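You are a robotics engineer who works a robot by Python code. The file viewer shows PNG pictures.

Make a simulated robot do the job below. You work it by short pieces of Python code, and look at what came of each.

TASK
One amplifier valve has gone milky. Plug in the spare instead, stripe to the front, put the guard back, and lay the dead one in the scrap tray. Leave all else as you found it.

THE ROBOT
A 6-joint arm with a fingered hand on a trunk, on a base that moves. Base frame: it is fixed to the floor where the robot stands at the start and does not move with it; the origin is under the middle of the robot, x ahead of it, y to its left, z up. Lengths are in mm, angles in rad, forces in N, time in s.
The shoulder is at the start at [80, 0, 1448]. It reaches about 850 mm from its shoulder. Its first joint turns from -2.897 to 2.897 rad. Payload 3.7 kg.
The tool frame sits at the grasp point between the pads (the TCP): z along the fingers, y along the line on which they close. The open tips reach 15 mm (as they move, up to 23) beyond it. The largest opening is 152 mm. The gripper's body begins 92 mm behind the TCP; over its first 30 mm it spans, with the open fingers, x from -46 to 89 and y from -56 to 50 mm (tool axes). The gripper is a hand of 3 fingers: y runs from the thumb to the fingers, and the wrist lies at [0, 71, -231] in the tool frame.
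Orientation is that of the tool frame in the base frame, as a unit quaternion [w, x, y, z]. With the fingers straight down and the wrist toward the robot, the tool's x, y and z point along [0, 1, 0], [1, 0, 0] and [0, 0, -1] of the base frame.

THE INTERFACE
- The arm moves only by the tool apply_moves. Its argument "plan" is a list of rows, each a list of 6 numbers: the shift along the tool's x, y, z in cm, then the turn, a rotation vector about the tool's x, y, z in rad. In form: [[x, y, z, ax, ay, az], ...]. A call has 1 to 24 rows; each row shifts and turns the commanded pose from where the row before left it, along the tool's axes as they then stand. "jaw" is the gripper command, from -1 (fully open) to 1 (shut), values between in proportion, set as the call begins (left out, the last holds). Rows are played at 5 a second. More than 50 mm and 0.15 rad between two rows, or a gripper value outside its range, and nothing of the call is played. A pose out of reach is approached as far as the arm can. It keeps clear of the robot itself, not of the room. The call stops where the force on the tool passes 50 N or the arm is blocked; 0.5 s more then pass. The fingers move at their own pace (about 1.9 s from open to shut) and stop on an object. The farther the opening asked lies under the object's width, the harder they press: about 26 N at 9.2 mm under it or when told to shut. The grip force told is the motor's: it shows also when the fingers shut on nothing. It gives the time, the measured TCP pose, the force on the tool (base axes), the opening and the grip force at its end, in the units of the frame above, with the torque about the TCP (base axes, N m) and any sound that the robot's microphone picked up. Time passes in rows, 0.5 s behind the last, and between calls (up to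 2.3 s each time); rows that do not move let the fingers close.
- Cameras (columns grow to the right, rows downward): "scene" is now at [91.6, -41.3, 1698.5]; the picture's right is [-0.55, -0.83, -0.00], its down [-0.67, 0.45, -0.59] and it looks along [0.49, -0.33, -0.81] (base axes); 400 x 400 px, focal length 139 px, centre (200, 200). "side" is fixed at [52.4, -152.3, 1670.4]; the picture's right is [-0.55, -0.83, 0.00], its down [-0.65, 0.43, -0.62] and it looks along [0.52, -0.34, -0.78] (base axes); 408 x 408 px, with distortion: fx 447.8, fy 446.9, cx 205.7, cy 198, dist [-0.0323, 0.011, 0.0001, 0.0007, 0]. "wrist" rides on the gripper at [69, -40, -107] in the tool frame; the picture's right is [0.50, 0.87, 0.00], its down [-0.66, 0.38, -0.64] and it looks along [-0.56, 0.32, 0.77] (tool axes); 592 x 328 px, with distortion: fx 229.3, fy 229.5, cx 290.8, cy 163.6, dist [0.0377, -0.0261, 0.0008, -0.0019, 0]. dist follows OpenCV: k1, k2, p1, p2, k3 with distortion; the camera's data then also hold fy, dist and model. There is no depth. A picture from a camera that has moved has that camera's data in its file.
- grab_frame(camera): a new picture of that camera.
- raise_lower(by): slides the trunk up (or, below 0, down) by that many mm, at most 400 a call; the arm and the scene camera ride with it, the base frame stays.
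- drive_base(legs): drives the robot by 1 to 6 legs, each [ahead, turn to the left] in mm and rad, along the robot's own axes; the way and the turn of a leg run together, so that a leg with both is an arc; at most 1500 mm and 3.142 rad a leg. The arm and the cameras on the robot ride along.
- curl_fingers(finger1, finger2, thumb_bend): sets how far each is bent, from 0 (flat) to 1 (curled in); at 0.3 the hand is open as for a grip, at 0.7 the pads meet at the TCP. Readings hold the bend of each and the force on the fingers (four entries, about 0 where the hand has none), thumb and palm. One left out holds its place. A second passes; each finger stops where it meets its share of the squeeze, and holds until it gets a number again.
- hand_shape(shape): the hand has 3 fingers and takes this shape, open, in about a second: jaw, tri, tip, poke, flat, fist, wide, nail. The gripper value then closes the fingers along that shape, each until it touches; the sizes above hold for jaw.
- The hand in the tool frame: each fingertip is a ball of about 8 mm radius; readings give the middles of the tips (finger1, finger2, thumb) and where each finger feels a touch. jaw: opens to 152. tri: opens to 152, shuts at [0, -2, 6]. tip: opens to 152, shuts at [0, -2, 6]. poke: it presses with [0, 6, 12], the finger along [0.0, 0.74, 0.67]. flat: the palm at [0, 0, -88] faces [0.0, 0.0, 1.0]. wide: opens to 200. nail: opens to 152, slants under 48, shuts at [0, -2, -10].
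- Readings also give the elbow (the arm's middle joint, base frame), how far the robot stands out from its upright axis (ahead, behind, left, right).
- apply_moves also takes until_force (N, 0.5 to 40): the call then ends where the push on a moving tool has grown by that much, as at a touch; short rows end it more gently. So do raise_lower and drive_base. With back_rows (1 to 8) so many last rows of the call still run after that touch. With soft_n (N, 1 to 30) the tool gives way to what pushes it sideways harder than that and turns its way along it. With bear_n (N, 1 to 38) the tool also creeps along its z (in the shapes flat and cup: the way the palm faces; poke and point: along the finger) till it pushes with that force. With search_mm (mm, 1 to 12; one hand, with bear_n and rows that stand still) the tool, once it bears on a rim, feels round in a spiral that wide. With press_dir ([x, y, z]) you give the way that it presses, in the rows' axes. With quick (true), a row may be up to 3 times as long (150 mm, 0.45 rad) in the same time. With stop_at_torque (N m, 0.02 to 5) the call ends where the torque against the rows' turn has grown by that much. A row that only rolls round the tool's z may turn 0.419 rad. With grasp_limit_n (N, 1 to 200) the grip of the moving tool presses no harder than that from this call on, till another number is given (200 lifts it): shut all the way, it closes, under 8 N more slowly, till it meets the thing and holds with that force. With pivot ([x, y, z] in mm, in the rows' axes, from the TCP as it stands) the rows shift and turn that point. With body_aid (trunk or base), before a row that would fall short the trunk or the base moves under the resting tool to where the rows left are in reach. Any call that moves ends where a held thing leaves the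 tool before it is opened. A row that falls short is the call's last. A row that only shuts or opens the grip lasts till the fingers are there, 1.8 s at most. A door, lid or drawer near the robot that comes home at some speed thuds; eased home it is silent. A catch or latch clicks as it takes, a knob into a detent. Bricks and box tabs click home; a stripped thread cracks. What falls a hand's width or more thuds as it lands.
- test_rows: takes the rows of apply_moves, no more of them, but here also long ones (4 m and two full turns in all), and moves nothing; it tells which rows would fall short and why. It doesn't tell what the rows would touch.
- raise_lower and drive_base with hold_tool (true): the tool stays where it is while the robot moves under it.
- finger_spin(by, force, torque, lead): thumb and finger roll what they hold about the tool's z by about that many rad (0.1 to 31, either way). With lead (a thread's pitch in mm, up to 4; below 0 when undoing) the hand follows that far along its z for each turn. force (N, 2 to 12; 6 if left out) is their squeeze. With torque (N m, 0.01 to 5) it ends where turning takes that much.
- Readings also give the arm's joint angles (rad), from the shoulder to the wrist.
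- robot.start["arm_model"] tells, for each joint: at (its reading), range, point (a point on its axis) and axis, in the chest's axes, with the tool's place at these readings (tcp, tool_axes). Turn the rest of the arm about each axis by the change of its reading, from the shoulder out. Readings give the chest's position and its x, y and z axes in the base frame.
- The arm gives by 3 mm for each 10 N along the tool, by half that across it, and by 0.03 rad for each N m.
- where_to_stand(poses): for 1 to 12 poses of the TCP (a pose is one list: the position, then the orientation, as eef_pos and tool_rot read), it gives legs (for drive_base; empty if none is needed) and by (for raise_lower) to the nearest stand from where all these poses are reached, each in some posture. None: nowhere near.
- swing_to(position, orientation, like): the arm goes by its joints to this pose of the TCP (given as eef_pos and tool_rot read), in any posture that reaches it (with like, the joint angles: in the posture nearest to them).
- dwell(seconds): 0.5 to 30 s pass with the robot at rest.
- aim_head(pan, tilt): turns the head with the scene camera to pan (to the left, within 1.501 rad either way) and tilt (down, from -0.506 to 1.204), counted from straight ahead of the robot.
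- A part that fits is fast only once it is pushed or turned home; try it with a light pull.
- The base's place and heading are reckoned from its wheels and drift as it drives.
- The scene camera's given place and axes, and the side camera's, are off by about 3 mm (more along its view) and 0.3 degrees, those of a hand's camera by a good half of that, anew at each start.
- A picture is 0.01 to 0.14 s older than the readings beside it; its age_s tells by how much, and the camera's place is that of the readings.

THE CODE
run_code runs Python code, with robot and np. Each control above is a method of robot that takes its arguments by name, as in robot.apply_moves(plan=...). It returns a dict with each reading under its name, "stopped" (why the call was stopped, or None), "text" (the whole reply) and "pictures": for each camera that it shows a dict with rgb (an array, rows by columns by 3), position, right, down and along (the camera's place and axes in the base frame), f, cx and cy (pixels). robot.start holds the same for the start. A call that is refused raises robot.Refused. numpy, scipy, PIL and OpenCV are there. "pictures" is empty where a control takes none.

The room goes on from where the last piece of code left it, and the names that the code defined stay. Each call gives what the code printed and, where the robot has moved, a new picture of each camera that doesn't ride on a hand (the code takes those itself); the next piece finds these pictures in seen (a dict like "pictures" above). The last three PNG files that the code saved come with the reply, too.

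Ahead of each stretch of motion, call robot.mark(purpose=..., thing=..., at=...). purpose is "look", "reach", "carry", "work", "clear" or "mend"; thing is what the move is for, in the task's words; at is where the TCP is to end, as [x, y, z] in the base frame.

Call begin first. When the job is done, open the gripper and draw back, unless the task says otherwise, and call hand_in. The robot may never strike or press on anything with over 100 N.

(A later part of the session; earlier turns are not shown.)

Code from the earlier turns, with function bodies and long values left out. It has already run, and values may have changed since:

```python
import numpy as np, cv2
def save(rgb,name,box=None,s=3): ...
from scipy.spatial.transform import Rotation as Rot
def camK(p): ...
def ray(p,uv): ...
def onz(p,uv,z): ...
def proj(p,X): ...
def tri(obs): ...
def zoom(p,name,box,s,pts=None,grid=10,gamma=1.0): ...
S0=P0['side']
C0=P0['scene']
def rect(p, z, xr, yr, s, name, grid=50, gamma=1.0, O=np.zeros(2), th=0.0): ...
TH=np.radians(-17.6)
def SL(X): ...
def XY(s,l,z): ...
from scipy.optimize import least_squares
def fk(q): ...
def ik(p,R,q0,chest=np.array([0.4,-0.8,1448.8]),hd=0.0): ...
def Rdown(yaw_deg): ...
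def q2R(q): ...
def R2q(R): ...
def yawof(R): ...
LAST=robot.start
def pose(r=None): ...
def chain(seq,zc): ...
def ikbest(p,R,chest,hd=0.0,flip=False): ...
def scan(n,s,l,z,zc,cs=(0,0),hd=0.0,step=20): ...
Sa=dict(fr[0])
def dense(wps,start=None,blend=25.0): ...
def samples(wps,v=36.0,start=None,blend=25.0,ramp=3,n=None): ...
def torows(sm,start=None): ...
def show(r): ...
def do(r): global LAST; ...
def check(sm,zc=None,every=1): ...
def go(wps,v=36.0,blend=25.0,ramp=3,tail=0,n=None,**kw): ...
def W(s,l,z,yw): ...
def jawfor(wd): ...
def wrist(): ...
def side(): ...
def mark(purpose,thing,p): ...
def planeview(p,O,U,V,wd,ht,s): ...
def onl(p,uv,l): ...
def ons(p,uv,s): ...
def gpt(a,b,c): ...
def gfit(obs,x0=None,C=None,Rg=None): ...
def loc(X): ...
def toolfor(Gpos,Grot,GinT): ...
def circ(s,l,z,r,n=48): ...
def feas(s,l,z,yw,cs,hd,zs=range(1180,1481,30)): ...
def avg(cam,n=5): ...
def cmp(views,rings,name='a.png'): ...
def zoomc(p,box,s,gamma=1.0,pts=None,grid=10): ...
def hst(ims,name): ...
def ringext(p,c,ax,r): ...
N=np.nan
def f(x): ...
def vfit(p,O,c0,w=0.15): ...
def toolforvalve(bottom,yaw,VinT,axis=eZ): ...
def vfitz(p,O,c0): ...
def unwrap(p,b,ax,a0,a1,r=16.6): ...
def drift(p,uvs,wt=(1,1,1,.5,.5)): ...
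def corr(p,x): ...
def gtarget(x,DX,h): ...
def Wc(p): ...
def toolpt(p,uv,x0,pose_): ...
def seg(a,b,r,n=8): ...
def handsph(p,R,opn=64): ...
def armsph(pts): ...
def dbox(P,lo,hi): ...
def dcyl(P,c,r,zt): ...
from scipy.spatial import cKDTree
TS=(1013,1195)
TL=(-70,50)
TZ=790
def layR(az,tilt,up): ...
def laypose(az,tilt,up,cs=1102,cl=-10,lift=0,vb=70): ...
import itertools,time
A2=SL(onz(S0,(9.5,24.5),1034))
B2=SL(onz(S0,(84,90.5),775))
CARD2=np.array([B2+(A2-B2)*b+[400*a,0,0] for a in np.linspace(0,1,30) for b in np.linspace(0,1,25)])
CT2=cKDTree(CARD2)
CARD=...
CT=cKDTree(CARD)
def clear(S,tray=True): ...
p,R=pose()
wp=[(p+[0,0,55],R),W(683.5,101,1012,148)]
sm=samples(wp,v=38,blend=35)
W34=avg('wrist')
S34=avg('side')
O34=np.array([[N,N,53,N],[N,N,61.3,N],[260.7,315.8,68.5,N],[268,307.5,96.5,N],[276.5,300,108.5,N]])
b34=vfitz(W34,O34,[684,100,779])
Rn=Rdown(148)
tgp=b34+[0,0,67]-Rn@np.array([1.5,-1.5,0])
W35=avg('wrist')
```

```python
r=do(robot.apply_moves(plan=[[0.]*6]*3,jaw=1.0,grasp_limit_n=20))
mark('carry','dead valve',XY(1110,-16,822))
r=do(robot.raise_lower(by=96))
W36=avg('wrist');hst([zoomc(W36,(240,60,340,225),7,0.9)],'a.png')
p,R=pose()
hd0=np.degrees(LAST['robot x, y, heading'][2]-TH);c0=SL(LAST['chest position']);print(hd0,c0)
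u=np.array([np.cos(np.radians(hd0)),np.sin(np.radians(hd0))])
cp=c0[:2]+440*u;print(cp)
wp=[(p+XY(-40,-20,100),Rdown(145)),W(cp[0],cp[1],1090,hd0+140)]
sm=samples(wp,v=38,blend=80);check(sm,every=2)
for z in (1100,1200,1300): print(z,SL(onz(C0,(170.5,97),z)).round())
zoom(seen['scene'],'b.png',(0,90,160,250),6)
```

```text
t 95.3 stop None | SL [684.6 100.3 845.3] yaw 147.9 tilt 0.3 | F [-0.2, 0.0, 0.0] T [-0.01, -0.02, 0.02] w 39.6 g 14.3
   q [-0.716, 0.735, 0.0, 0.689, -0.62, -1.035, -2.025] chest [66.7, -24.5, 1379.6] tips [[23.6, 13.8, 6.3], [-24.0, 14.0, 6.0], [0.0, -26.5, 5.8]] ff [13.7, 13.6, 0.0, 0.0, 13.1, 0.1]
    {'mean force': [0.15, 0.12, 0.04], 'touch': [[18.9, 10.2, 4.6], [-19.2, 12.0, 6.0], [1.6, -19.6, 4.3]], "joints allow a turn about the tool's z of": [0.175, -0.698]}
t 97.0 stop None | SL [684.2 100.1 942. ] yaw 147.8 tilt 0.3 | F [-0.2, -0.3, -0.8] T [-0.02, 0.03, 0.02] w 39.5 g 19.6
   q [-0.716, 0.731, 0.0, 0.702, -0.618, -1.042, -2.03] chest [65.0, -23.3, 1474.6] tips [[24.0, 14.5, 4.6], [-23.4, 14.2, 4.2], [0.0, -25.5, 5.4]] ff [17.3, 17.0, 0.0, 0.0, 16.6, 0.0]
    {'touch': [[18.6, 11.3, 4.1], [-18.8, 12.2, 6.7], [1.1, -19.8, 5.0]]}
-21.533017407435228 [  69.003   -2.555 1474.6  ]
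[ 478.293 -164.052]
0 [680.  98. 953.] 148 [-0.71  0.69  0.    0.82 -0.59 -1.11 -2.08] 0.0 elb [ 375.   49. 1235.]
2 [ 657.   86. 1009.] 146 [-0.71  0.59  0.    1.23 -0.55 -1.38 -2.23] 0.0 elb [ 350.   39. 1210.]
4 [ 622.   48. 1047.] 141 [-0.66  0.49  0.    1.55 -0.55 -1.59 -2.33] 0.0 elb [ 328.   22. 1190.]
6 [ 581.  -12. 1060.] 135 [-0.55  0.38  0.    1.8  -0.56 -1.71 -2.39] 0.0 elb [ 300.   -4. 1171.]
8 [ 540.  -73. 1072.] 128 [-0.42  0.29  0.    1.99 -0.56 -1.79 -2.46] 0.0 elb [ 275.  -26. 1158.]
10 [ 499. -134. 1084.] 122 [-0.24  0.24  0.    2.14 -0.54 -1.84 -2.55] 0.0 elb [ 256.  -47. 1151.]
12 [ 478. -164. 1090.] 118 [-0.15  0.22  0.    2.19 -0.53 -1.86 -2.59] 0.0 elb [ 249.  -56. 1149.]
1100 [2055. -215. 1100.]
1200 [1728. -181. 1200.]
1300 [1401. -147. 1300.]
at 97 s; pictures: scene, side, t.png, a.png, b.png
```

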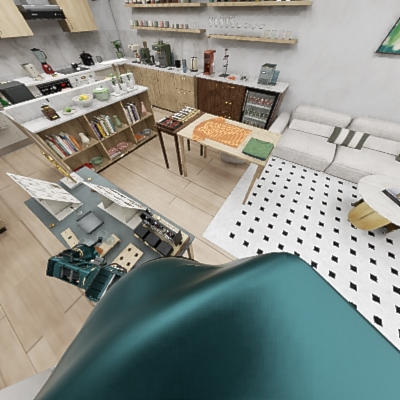

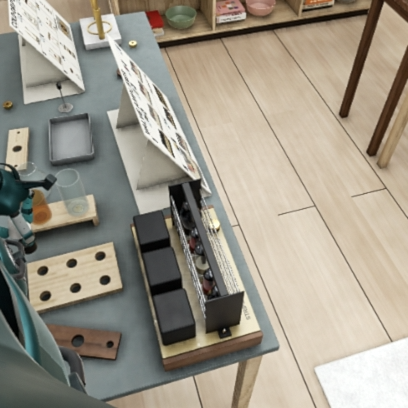

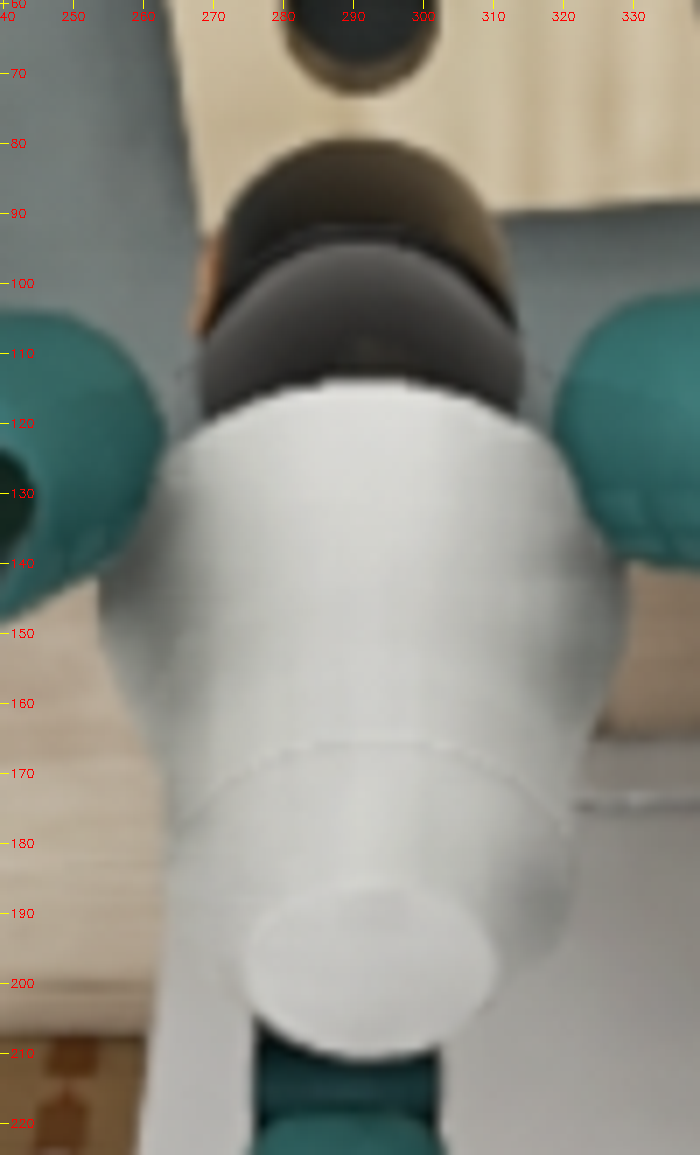

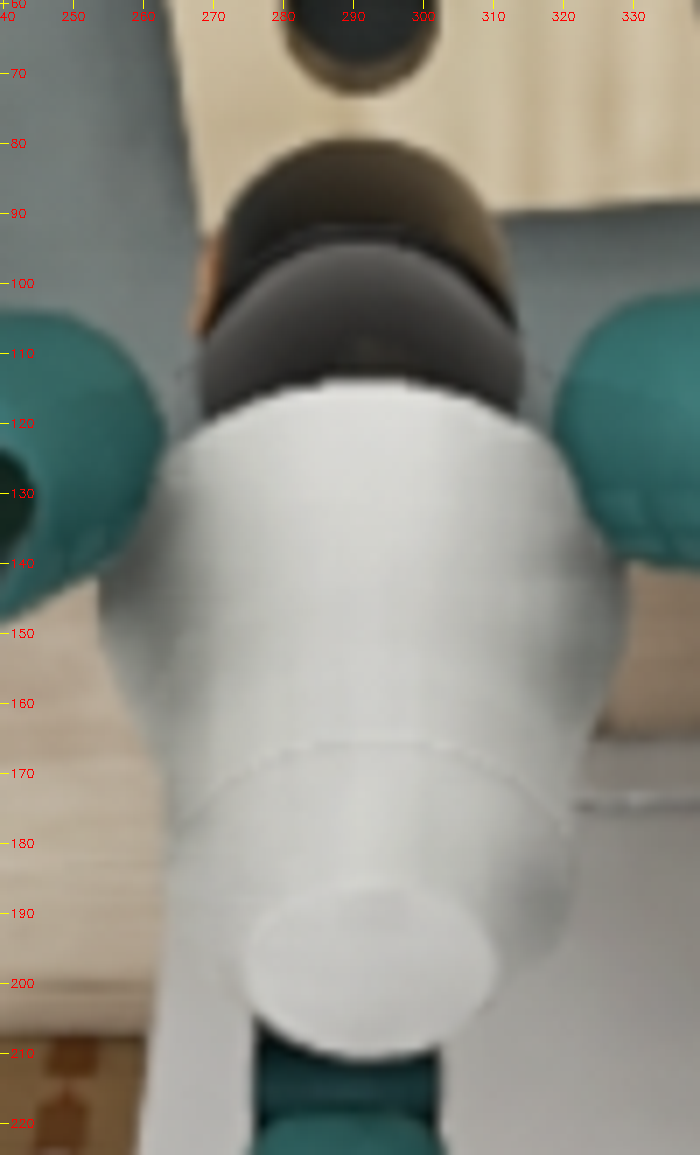

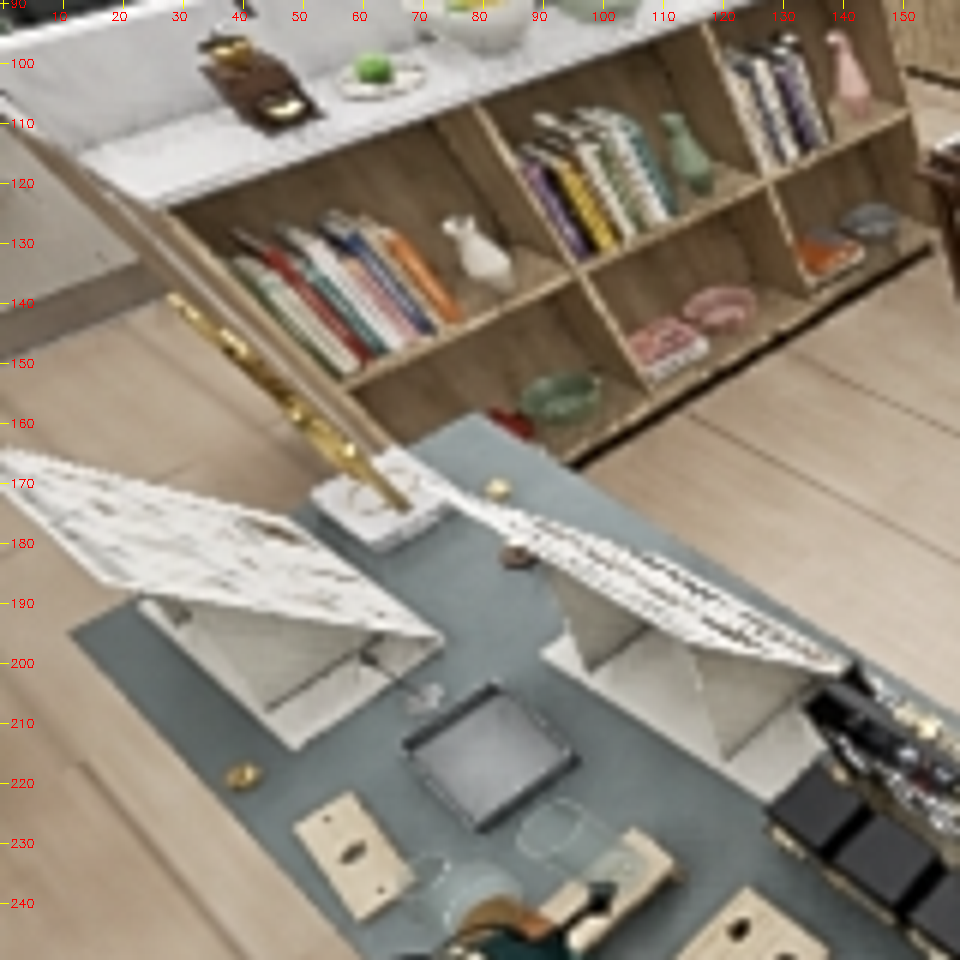

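```python
O36=np.array([[N,N,79.3,N],[267.7,314.5,94,N],[253.3,329.5,113.7,N],[263,321.5,165.3,N],[274.3,310.7,186,211]])
p,R=pose();b36,a36=vfit(W36,O36,SL(p-[0,0,67]),w=0.5);VinT=(R.T@(b36-p),R.T@a36);print(VinT)
r=go(wp,v=38,blend=80)
legs=[[0,float(np.radians(-70))],[330,0],[float(490*np.radians(91.5)),float(np.radians(91.5))],[680,0]]
r=do(robot.drive_base(legs=legs));print(r['robot x, y, heading'],SL(r['chest position']),np.degrees(r['robot x, y, heading'][2]-TH))
W37=avg('wrist');zoom(W37,'a.png',(0,0,592,328),2.6,grid=20,gamma=0.8)
S37=avg('side');zoom(S37,'b.png',(0,0,408,408),3,grid=20)
```

```text
bottom [682.9 100.3 876.1] lean s,l deg [-0.5 -1.1] res [-0.3 -0.3  0.1  0.2 -0.   0.3  0.4 -0.2  0.2  0.   0.1 -0.2  0.  -0.3
 -0.3 -0.5]
(array([ 0.794,  1.074, 65.857]), array([ 0.016, -0.   , -1.   ]))
t 100.1 stop None | SL [ 477.  -163.8 1090.7] yaw 118.7 tilt 0.1 | F [0.7, 0.4, -1.2] T [0.0, 0.0, 0.01] w 39.4 g 19.6
   q [-0.15, 0.216, 0.0, 2.206, -0.525, -1.869, -2.601] chest [64.6, -23.5, 1474.6] tips [[24.0, 14.5, 4.6], [-23.5, 13.6, 5.1], [0.0, -25.5, 5.4]] ff [17.9, 17.0, 0.1, 0.0, 16.5, 0.0]
    {'touch': [[19.0, 11.3, 4.7], [-18.8, 11.9, 6.7], [0.8, -21.6, 5.1]], "joints allow a turn about the tool's z of": [0.349, -0.524]}
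t 113.1 stop None | SL [1721.5 -839.9 1092.8] yaw 139.9 tilt 0.3 | F [-0.4, 0.1, -0.9] T [-0.02, 0.02, -0.01] w 39.4 g 20.4
   q [-0.152, 0.218, 0.0, 2.203, -0.531, -1.868, -2.604] chest [971.4, -1186.0, 1473.8] tips [[24.0, 14.5, 4.6], [-22.8, 12.6, 5.2], [0.0, -25.5, 5.4]] ff [17.2, 17.4, 0.0, 0.0, 16.2, 0.0]
    {'touch': [[18.7, 11.1, 5.0], [-18.5, 12.0, 3.9], [0.8, -21.4, 5.4]], 'cut short': 'leg 3'}
[968.8, -1188.2, -0.317] [1284.54  -836.762 1473.8  ] -0.5627621056470941
at 113 s; pictures: scene, side, a.png, b.png
```

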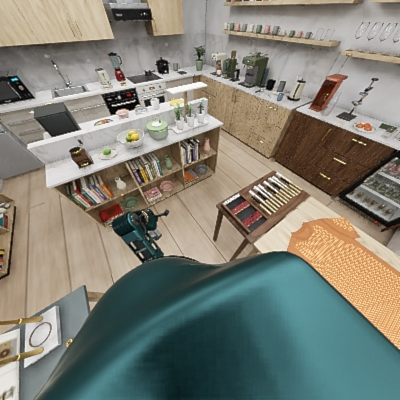

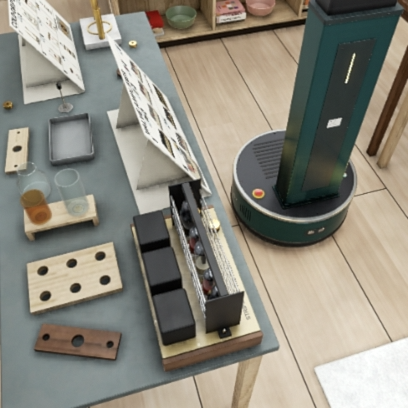

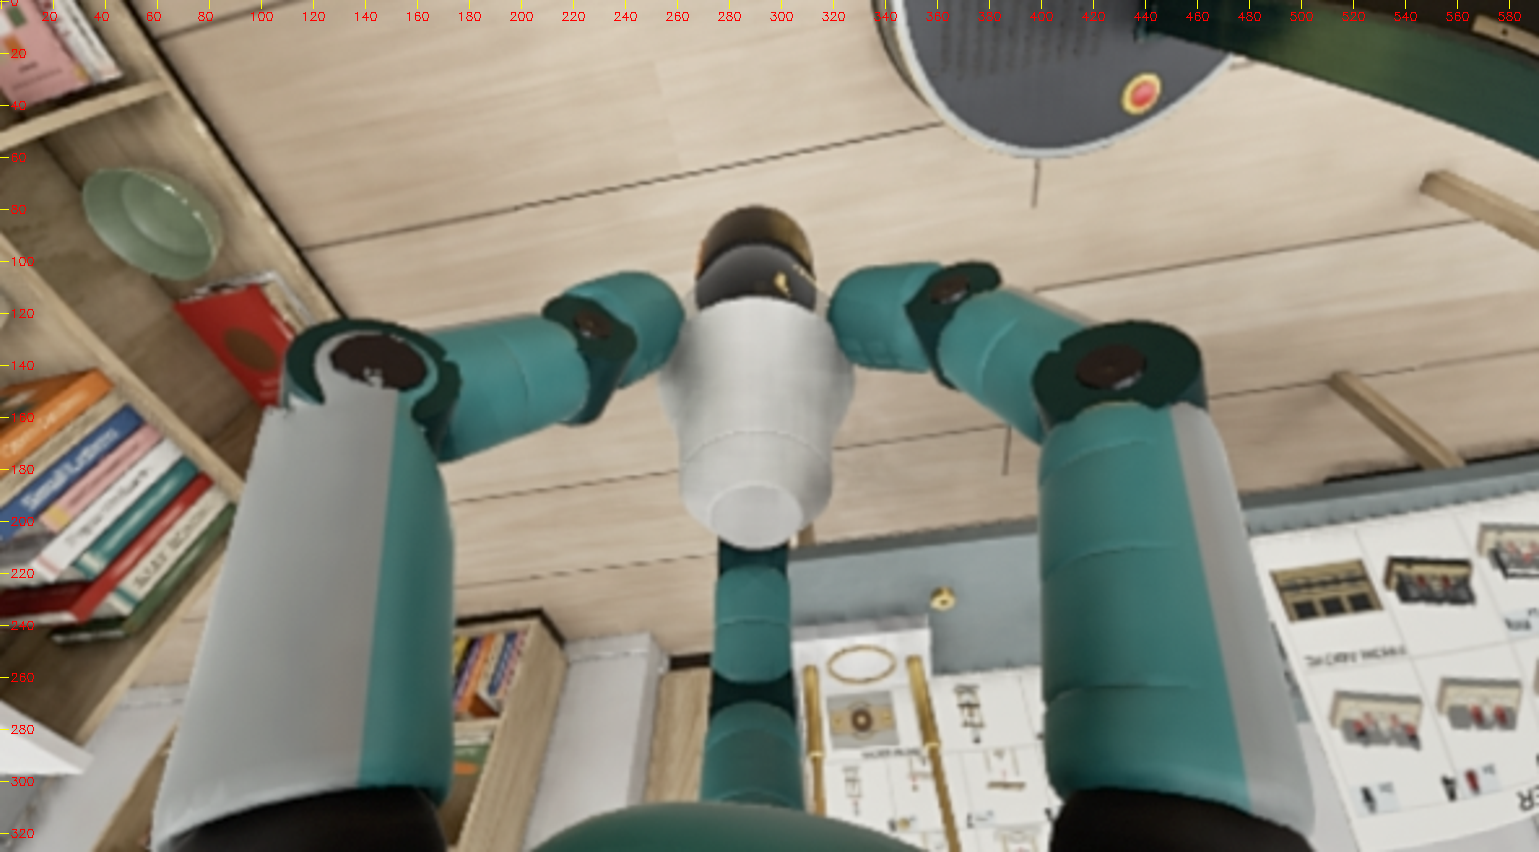

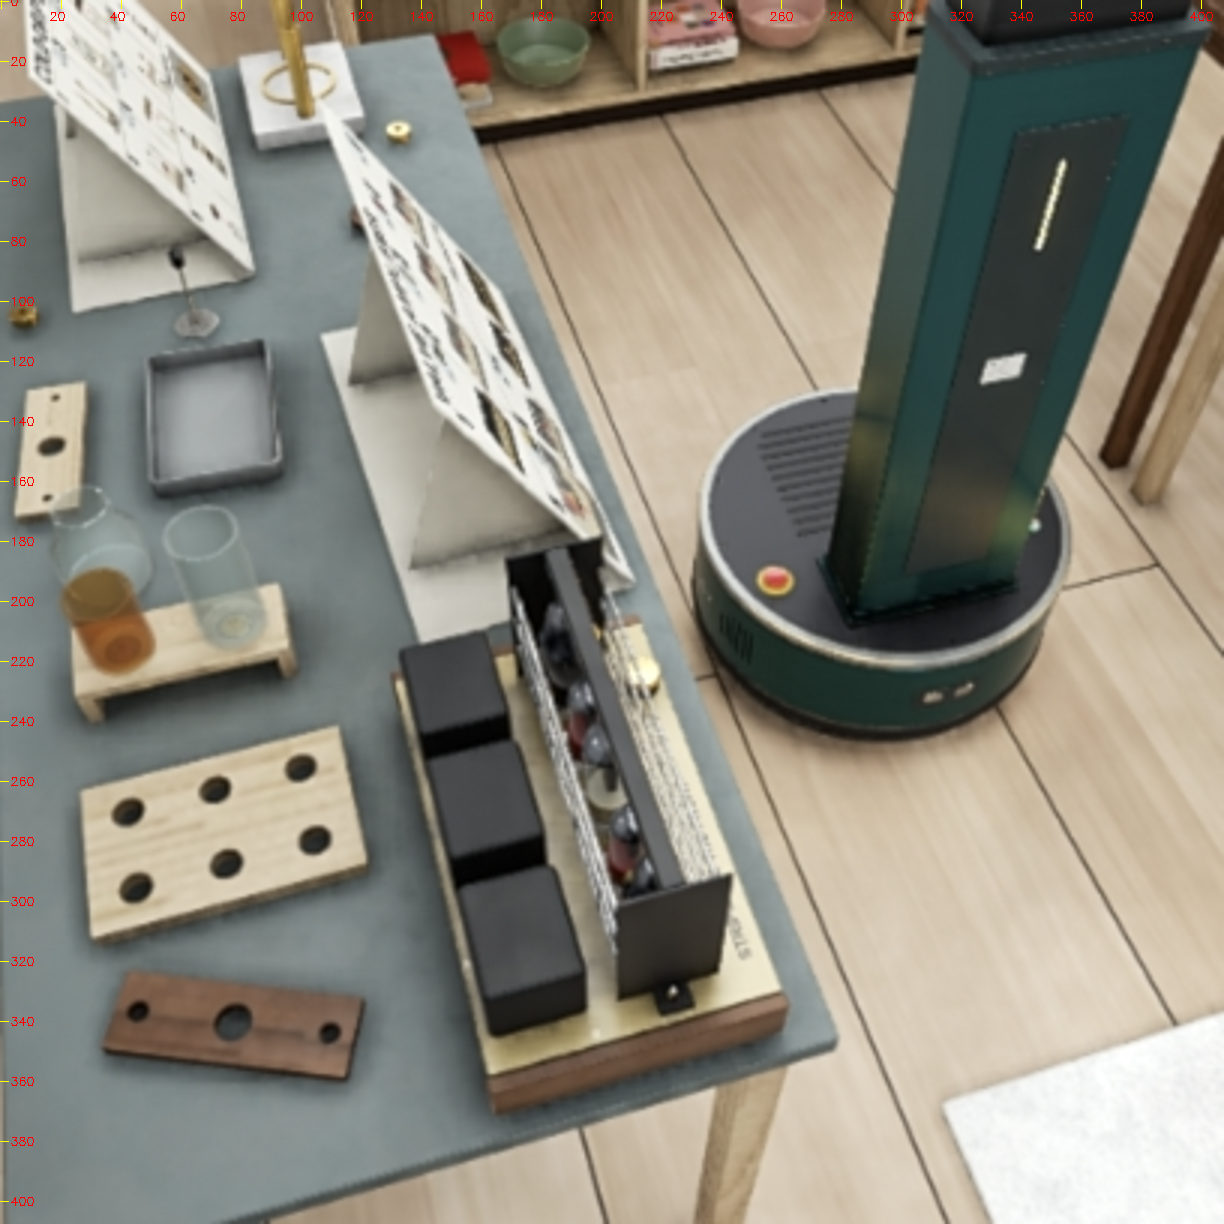

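```python
print(r['text'])
rim=[(233,170),(240,146),(258,133.5),(275,130),(238,193),(255,209),(275,218),(297,221),(320,217),(340,207),(353,192),(356,178)]
def fitbase(S,rim):
    for z in (220,235,250):
        P=np.array([SL(onz(S,uv,z))[:2] for uv in rim])
        rr=least_squares(lambda x:np.hypot(*(P-x[:2]).T)-x[2],[1250,-830,265]);print(z,rr.x.round(),rr.fun.round())
fitbase(S37,rim)
print('estop',SL(onz(S37,(258,193),250)),'column rear edge',SL(onz(S37,(284,207),240)),SL(onz(S37,(338,195),240)))
print('nut',SL(onz(W37,(362.3,229.5),775)),SL(onz(S0,(133,43.5),775)))
print('table edge',[SL(onz(W37,uv,765)).round() for uv in [(305,215),(395,204.5),(480,193.5),(592,178)]])
print('poles',[SL(onz(W37,uv,795)).round() for uv in [(351,253),(312,257)]],'marble',SL(onz(W37,(357,241),795)).round(),SL(onz(S0,(121,38),795)).round())
print('card1 far bottom',SL(onz(W37,(481,205),775)).round())
```

```text
time: 113.1
eef_pos: [1387.0, -1321.1, 1092.8]
tool_rot: [-0.002, -0.278, 0.96, -0.002]
contact_force: [-0.4, 0.1, -0.9]
torque: [-0.02, 0.02, -0.01]
width: 39.4
grip_force: 20.4
shape: jaw
bend: [0.6, 0.61, 0.6]
finger forces: [17.2, 17.4, 0.0, 0.0, 16.2, 0.0]
fingertips: [[24.0, 14.5, 4.6], [-22.8, 12.6, 5.2], [0.0, -25.5, 5.4]]
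touch: [[18.7, 11.1, 5.0], [-18.5, 12.0, 3.9], [0.8, -21.4, 5.4]]
joint angles: [-0.152, 0.218, 0.0, 2.203, -0.531, -1.868, -2.604]
elbow: [1153.6, -1232.5, 1149.2]
trunk travel left (down, up): [-834.0, 6.0]
robot x, y, heading: [968.8, -1188.2, -0.317]
stands out: [499.0, 268.0, 304.0, 304.0]
chest position: [971.4, -1186.0, 1473.8]
chest axes: [[0.9508, -0.3098, -0.0001], [0.3098, 0.9508, -0.0001], [0.0001, 0.0, 1.0]]
head pan, tilt: [-0.588, 0.935]
cut short: leg 3
220 [1252. -849.  268.] [-10.   1.   3.  -2.   4.   5.   4.   1.  -6.  -6.   1.   6.]
235 [1240. -842.  265.] [-10.   1.   3.  -2.   4.   5.   4.   1.  -6.  -6.   1.   6.]
250 [1228. -835.  262.] [-10.   1.   3.  -2.   4.   5.   4.   1.  -6.  -6.   1.   5.]
estop [1153.323 -652.084  250.   ] column rear edge [1063.516 -731.505  240.   ] [1060.751 -969.424  240.   ]
nut [1595.071 -263.597  775.   ] [1531.809 -267.914  775.   ]
table edge [array([1765., -353.,  765.]), array([1503., -358.,  765.]), array([1280., -367.,  765.]), array([ 988., -374.,  765.])]
poles [array([1635., -164.,  795.]), array([1768., -159.,  795.])] marble [1616. -234.  795.] [1546. -230.  795.]
card1 far bottom [1271. -328.  775.]
at 113 s; pictures: none, as the robot has not moved
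```

```python
def valvesph(p,R): return [(p+R@np.array([0.8,1,66-h]),r_) for h,r_ in [(-5,11),(8,18),(25,18),(45,20),(66,22.5),(85,18),(98,14)]]
def simulate(sb,lb,hd,zc,az,tilt,cs,cl,q0,ztop=1473.8,verbose=True):
    h=TH+np.radians(hd);pL,RL=laypose(az,tilt,30,cs=cs,cl=cl,vb=66)
    qL,e,pts=ik(pL,RL,[-0.2,0.7,0,0.8,0.8,-1.5,0.1],XY(sb,lb,zc),h)
    print('lay',SL(pL).round(),qL.round(2),round(e,1),clear(handsph(pL,RL,56)),clear(armsph(pts),False))
    qH,e,pts=ik(pL+[0,0,45],RL,qL,XY(sb,lb,zc),h);print('hover',qH.round(2),round(e,1))
    Rc=Rot.from_euler('z',h).as_matrix()
    for zz in np.linspace(zc,ztop,6):
        a,b,pts=fk(qH);ch=XY(sb,lb,zz)
        c=clear(handsph(Rc@a+ch,Rc@b,40)+valvesph(Rc@a+ch,Rc@b)+armsph(pts@Rc.T+ch),False);print(' trunk',round(zz),{k:c[k] for k in('card','card2','stand','pole')})
    ch=XY(sb,lb,ztop)
    for t in np.linspace(0,1,11):
        q=np.array(q0)*(1-t)+qH*t;a,b,pts=fk(q)
        c=clear(handsph(Rc@a+ch,Rc@b,40)+valvesph(Rc@a+ch,Rc@b)+armsph(pts@Rc.T+ch),False)
        print(' path',SL(Rc@a+ch).round(),round(np.degrees(np.arccos(-b[2,2]))),{k:c[k] for k in('card','card2','pole')})
simulate(1380,-640,90,1260,142,55,1100,-10,LAST['joint angles'])
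```

```text
lay [1105.  -14.  819.] [-0.21  0.67  0.    0.9   0.79 -1.59  0.06] 0.0 {'card': 39, 'guard': 392, 'glass': 218, 'carafe': 126, 'stand': 40, 'card2': 63, 'pole': 293, 'wall': 5, 'floor': 24} {'card': 59, 'guard': 485, 'glass': 332, 'carafe': 263, 'stand': 58, 'card2': 46, 'pole': 158, 'floor': 118}
hover [-0.21  0.66  0.    1.09  0.8  -1.72  0.19] 0.0
 trunk 1260 {'card': 46, 'card2': 66, 'stand': 55, 'pole': 159}
 trunk 1303 {'card': 45, 'card2': 87, 'stand': 72, 'pole': 159}
 trunk 1346 {'card': 41, 'card2': 107, 'stand': 102, 'pole': 159}
 trunk 1388 {'card': 47, 'card2': 121, 'stand': 139, 'pole': 159}
 trunk 1431 {'card': 65, 'card2': 128, 'stand': 178, 'pole': 159}
 trunk 1474 {'card': 84, 'card2': 139, 'stand': 218, 'pole': 159}
 path [1380. -202. 1091.] 0 {'card': 151, 'card2': 224, 'pole': 59}
 path [1331. -172. 1080.] 12 {'card': 110, 'card2': 190, 'pole': 91}
 path [1283. -146. 1075.] 24 {'card': 58, 'card2': 170, 'pole': 128}
 path [1240. -122. 1076.] 35 {'card': 40, 'card2': 162, 'pole': 163}
 path [1203.  -99. 1081.] 45 {'card': 52, 'card2': 151, 'pole': 165}
 path [1172.  -78. 1088.] 54 {'card': 76, 'card2': 151, 'pole': 166}
 path [1149.  -57. 1094.] 60 {'card': 65, 'card2': 161, 'pole': 165}
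 path [1132.  -38. 1096.] 63 {'card': 67, 'card2': 157, 'pole': 162}
 path [1121.  -24. 1094.] 63 {'card': 83, 'card2': 145, 'pole': 160}
 path [1112.  -15. 1088.] 60 {'card': 83, 'card2': 137, 'pole': 159}
 path [1105.  -14. 1078.] 55 {'card': 84, 'card2': 139, 'pole': 159}
at 113 s; pictures: none, as the robot has not moved
```

```python
mark('carry','dead valve',XY(1168,-12,822))
r=do(robot.drive_base(legs=[[float(148*np.radians(91)),float(np.radians(91))],[42,0]]));print(r['robot x, y, heading'],SL(r['chest position']),np.degrees(r['robot x, y, heading'][2]-TH))
W38=avg('wrist');zoom(W38,'a.png',(0,0,592,328),2.6,grid=20,gamma=0.8)
S38=avg('side');zoom(S38,'b.png',(0,0,408,300),3.5,grid=20)
```

```text
t 118.5 stop None | SL [1460.  -201.  1090.6] yaw 228.0 tilt 0.3 | F [0.3, 0.7, -0.2] T [0.0, -0.01, 0.01] w 39.2 g 20.5
   q [-0.154, 0.218, 0.0, 2.201, -0.531, -1.868, -2.604] chest [1180.6, -1043.2, 1472.7] tips [[23.2, 12.7, 4.9], [-22.8, 12.6, 5.2], [0.0, -25.5, 5.4]] ff [17.2, 17.7, 0.0, 0.0, 16.2, 0.0]
    {'touch': [[18.7, 11.5, 4.1], [-19.0, 11.7, 4.8], [1.0, -21.0, 4.5]], 'cut short': 'leg 1'}
[1182.7, -1044.7, 1.221] [1440.769 -637.391 1472.7  ] 87.55814678547353
at 118 s; pictures: scene, side, a.png, b.png
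```

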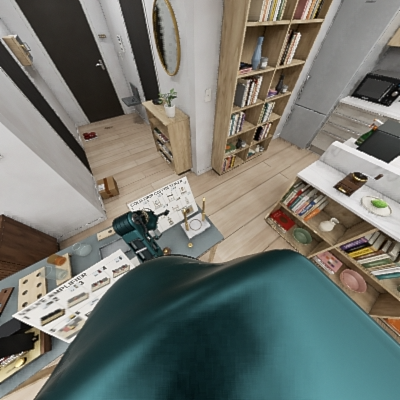

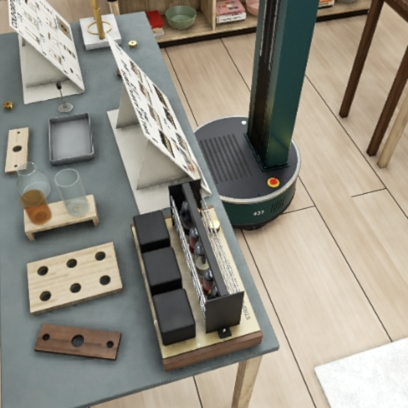

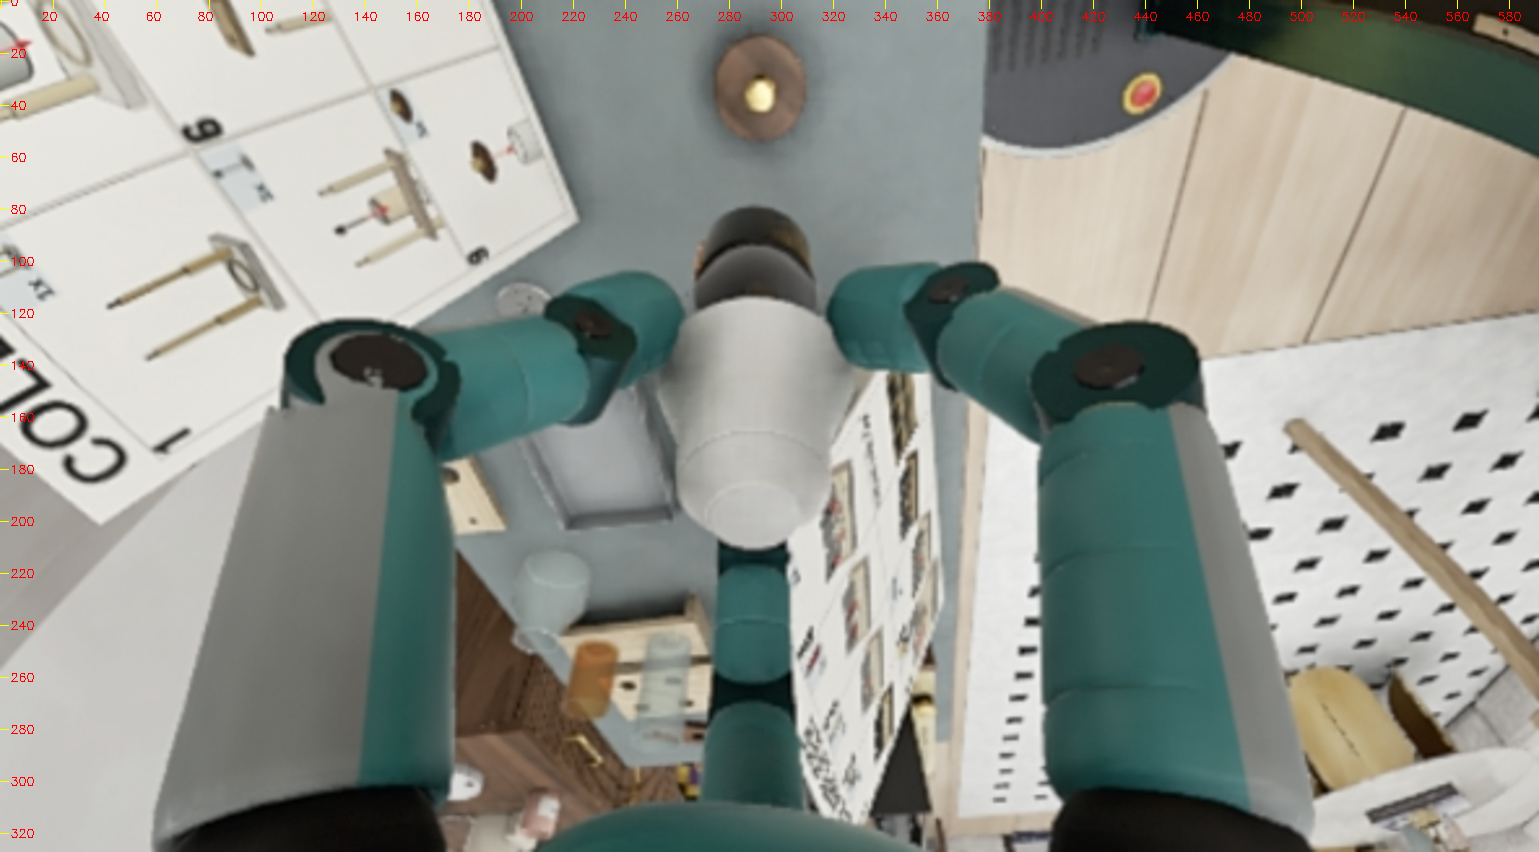

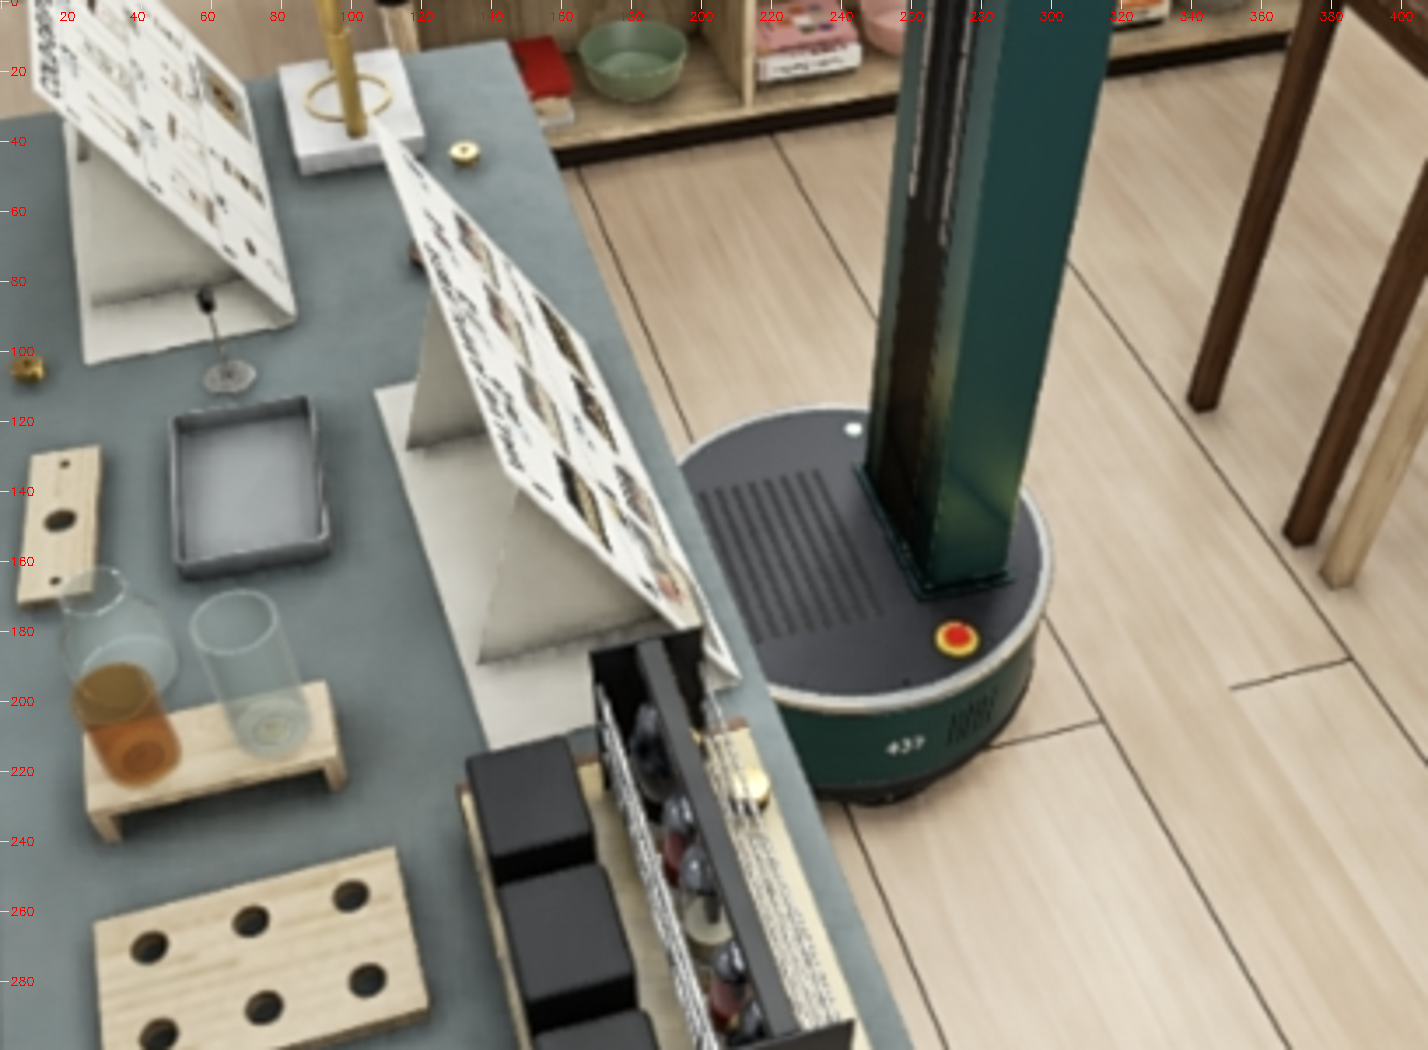

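```python
hst([zoomc(W38,(160,70,290,260),6,0.8),zoomc(S38,(0,70,110,180),7,0.8)],'a.png')
```

```text
at 118 s; pictures: t.png, a.png
```

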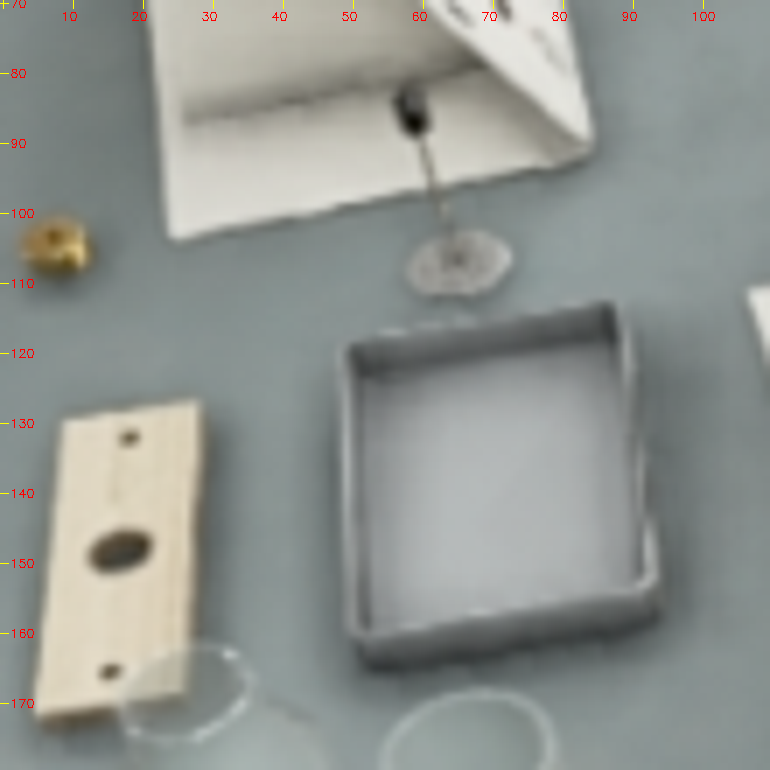

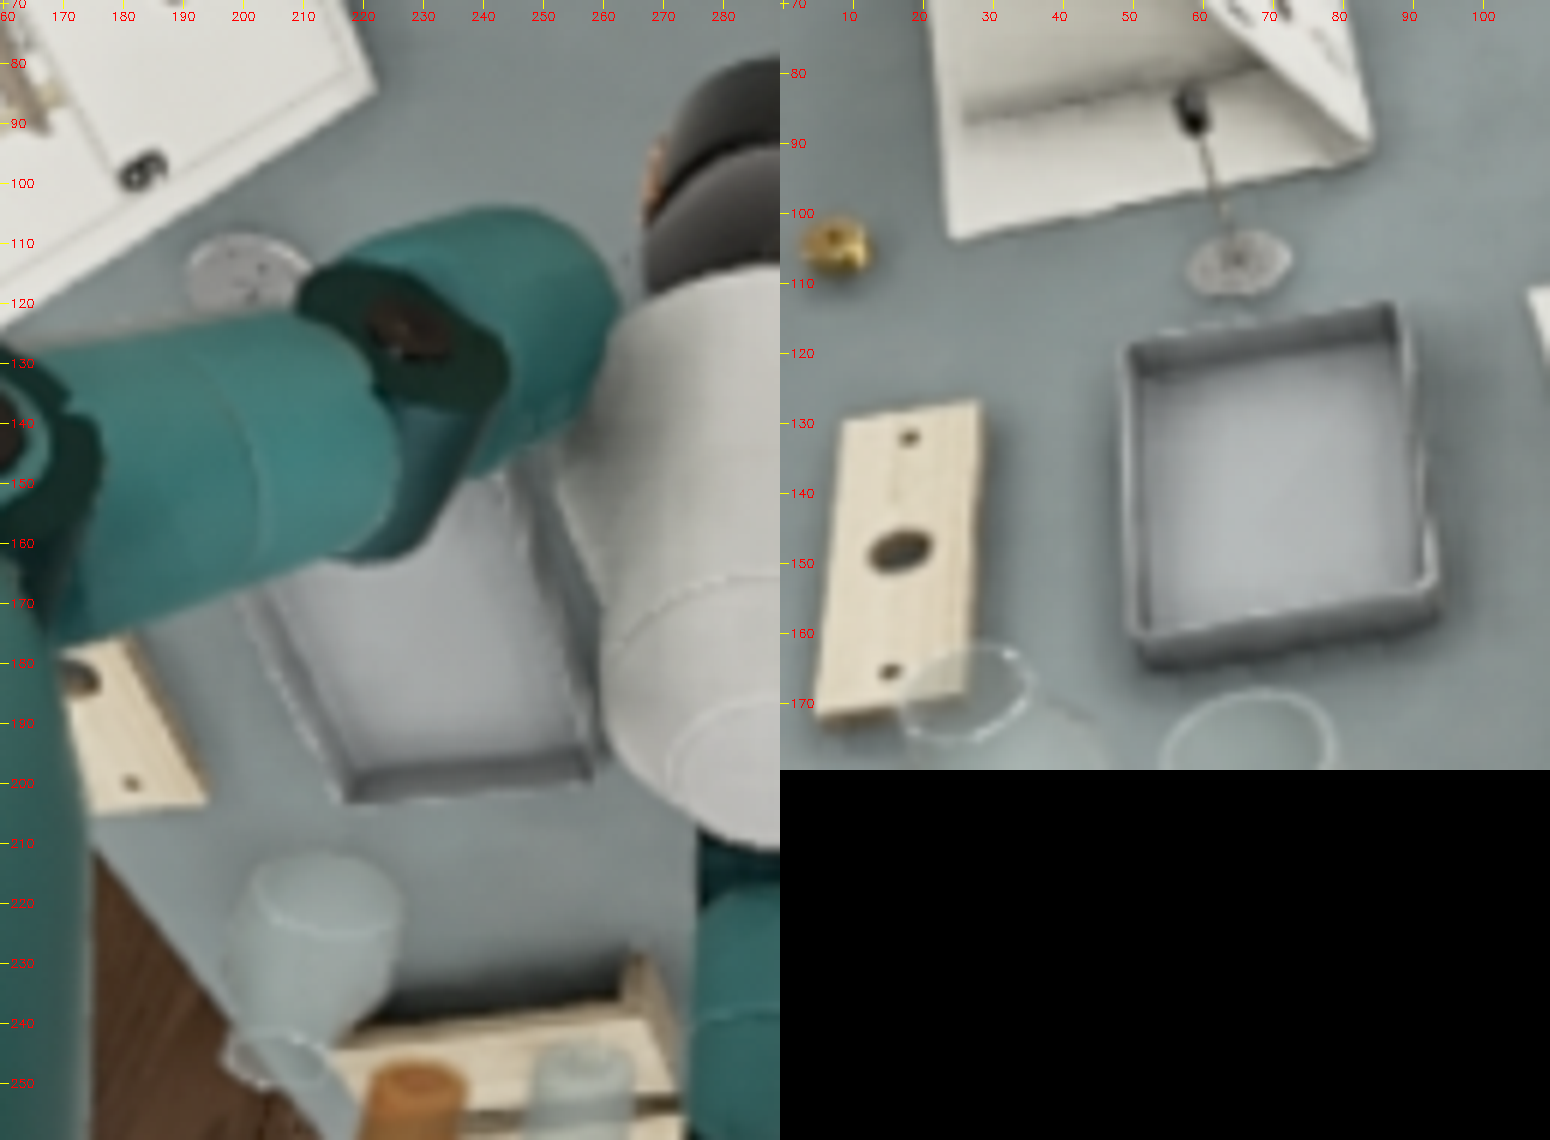

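```python
PAIRS=[('tray nL',(216,203.3),(50,159.5)),('tray nR',(259,200),(93.3,152.5)),('card2 bot',(222.3,84.3),(84.3,90)),('card2 top',(38.5,201),(9.5,24.5)),('stand',(201.3,116.3),(65,107.3)),('strip hole',(181.3,200),(15.3,165.5)),('strip corner',(194,203.5),(26,168.5)),('carafe',(205.5,245.5),(26.3,168.3))]
C_=XY(1200,-50,0)
def o2t(x):
    Rz=Rot.from_euler('z',x[2]).as_matrix();return Rz,C_-Rz@C_+XY(x[0],x[1],0)
def camT(p,x):
    Rz,t=o2t(x);q=dict(p);q['position']=Rz@p['position']+t
    for k in('right','down','along'): q[k]=Rz@p[k]
    return q
def f(x):
    Wt=camT(W38,x);res=[]
    for n,a,b in PAIRS:
        X,_=tri([(Wt,a),(S38,b)]);res+=list(proj(Wt,X)[0]-a)+list(proj(S38,X)[0]-b)
        if n=='stand': res.append((X[2]-767.5)*0.5)
        if n.startswith('strip'): res.append((X[2]-772)*0.5)
    return np.array(res)
rr=least_squares(f,[-62,-3,-0.012],x_scale=[1,1,.01]);OT=rr.x;print(OT[:2],np.degrees(OT[2]),rr.fun.round(1))
for n,a,b in PAIRS: print(n,SL(tri([(camT(W38,OT),a),(S38,b)])[0]).round())
Rz,t=o2t(OT);ct=SL(Rz@np.array(LAST['chest position'])+t);hdt=np.degrees(LAST['robot x, y, heading'][2]+OT[2]-TH);print('true base',ct,hdt)
print('tray rim',[SL(onz(S38,uv,790)).round() for uv in [(48.7,118),(88,112),(93.3,152.5),(50,159.5)]],'floor',[SL(onz(S38,uv,767)).round() for uv in [(52,124),(87,118.5)]])
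print('brown thing',SL(onz(camT(W38,OT),(292,33),775)).round())
```

```text
[-84.076 -24.46 ] 2.347617599489373 [ 0.1 -0.  -0.1 -0.1  0.1 -0.  -0.1 -0.  -0.8  0.1  0.5  0.   0.5 -0.2
 -0.1 -0.1 -0.2  0.   0.1 -0.  -2.4  0.  -0.  -0.  -0.1  1.6  0.1 -0.1
 -0.1 -0.1  1.7  0.1 -0.  -0.1 -0.1]
tray nL [1019.   50.  788.]
tray nR [1012.  -68.  788.]
card2 bot [1320.  -74.  770.]
card2 top [1314.   77. 1028.]
stand [1261.   -5.  763.]
strip hole [1035.  145.  775.]
strip corner [1016.  118.  775.]
carafe [933.  94. 856.]
true base [1380.552 -651.495 1472.7  ] 89.9057643849629
tray rim [array([1190.,   42.,  790.]), array([1184.,  -73.,  790.]), array([1010.,  -68.,  790.]), array([1016.,   49.,  790.])] floor [array([1188.,   39.,  767.]), array([1184.,  -65.,  767.])]
brown thing [1383. -218.  775.]
at 118 s; pictures: none, as the robot has not moved
```

```python
TS=(1013,1187);TL=(-70,46);TZ=789
def handsph(p,R,opn=64):
    rt=opn/2+8;rk=45+0.33*opn;rm=rt+10;S=[]
    for a in (30,150,270):
        d=np.array([np.cos(np.radians(a)),np.sin(np.radians(a)),0])
        P=[d*40+[0,0,-92],d*rk+[0,0,-51],d*rm+[0,0,-18],d*rt+[0,0,6]]
        for k in range(3): S+=seg(p+R@P[k],p+R@P[k+1],[14,12,9.5][k],4)
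    S+=seg(p+R@np.array([0,0,-118.]),p+R@np.array([0,25,-170.]),54,3)
    S+=seg(p+R@np.array([72,-42,-110.]),p+R@np.array([35,-20,-135.]),20,3)
    return S
for az,tilt,cs,cl in [(144,60,1092,-8),(146,60,1088,-8),(142,58,1092,-8)]:
    pL,RL=laypose(az,tilt,30,cs=cs,cl=cl,vb=66)
    print(az,tilt,'valve',clear(valvesph(pL,RL))['wall'],'tip',SL(pL+RL[:,2]*76).round(),'hand',clear(handsph(pL,RL,58)))
simulate(ct[0],ct[1],hdt,1235,144,60,1092,-8,LAST['joint angles'],ztop=1472.7)
```

```text
144 60 valve 7 tip [1046.   25.  777.] hand {'card': 34, 'guard': 395, 'glass': 214, 'carafe': 123, 'stand': 32, 'card2': 55, 'pole': 289, 'wall': 3, 'floor': 19}
146 60 valve 8 tip [1041.   24.  777.] hand {'card': 35, 'guard': 395, 'glass': 210, 'carafe': 120, 'stand': 30, 'card2': 54, 'pole': 293, 'wall': 3, 'floor': 19}
142 58 valve 6 tip [1047.   27.  777.] hand {'card': 37, 'guard': 388, 'glass': 212, 'carafe': 121, 'stand': 39, 'card2': 63, 'pole': 294, 'wall': 6, 'floor': 21}
lay [1099.  -13.  815.] [-0.19  0.71  0.    0.85  0.85 -1.58 -0.03] 0.0 {'card': 34, 'guard': 395, 'glass': 214, 'carafe': 124, 'stand': 32, 'card2': 55, 'pole': 289, 'wall': 4, 'floor': 19} {'card': 65, 'guard': 489, 'glass': 336, 'carafe': 264, 'stand': 46, 'card2': 36, 'pole': 156, 'floor': 102}
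hover [-0.19  0.7   0.    1.04  0.86 -1.69  0.11] 0.0
 trunk 1235 {'card': 40, 'card2': 57, 'stand': 54, 'pole': 157}
 trunk 1283 {'card': 46, 'card2': 80, 'stand': 74, 'pole': 157}
 trunk 1330 {'card': 39, 'card2': 103, 'stand': 108, 'pole': 157}
 trunk 1378 {'card': 47, 'card2': 124, 'stand': 149, 'pole': 157}
 trunk 1425 {'card': 69, 'card2': 134, 'stand': 193, 'pole': 157}
 trunk 1473 {'card': 93, 'card2': 148, 'stand': 238, 'pole': 157}
 path [1380. -214. 1090.] 0 {'card': 159, 'card2': 234, 'pole': 58}
 path [1331. -183. 1078.] 12 {'card': 111, 'card2': 199, 'pole': 89}
 path [1283. -156. 1074.] 24 {'card': 55, 'card2': 179, 'pole': 126}
 path [1239. -132. 1075.] 36 {'card': 29, 'card2': 175, 'pole': 163}
 path [1201. -109. 1082.] 46 {'card': 47, 'card2': 162, 'pole': 164}
 path [1170.  -87. 1091.] 55 {'card': 75, 'card2': 161, 'pole': 165}
 path [1146.  -66. 1099.] 61 {'card': 68, 'card2': 169, 'pole': 166}
 path [1128.  -46. 1105.] 66 {'card': 71, 'card2': 166, 'pole': 163}
 path [1116.  -30. 1107.] 67 {'card': 83, 'card2': 156, 'pole': 160}
 path [1107.  -18. 1104.] 65 {'card': 87, 'card2': 148, 'pole': 158}
 path [1099.  -13. 1098.] 60 {'card': 93, 'card2': 148, 'pole': 157}
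at 118 s; pictures: none, as the robot has not moved
```

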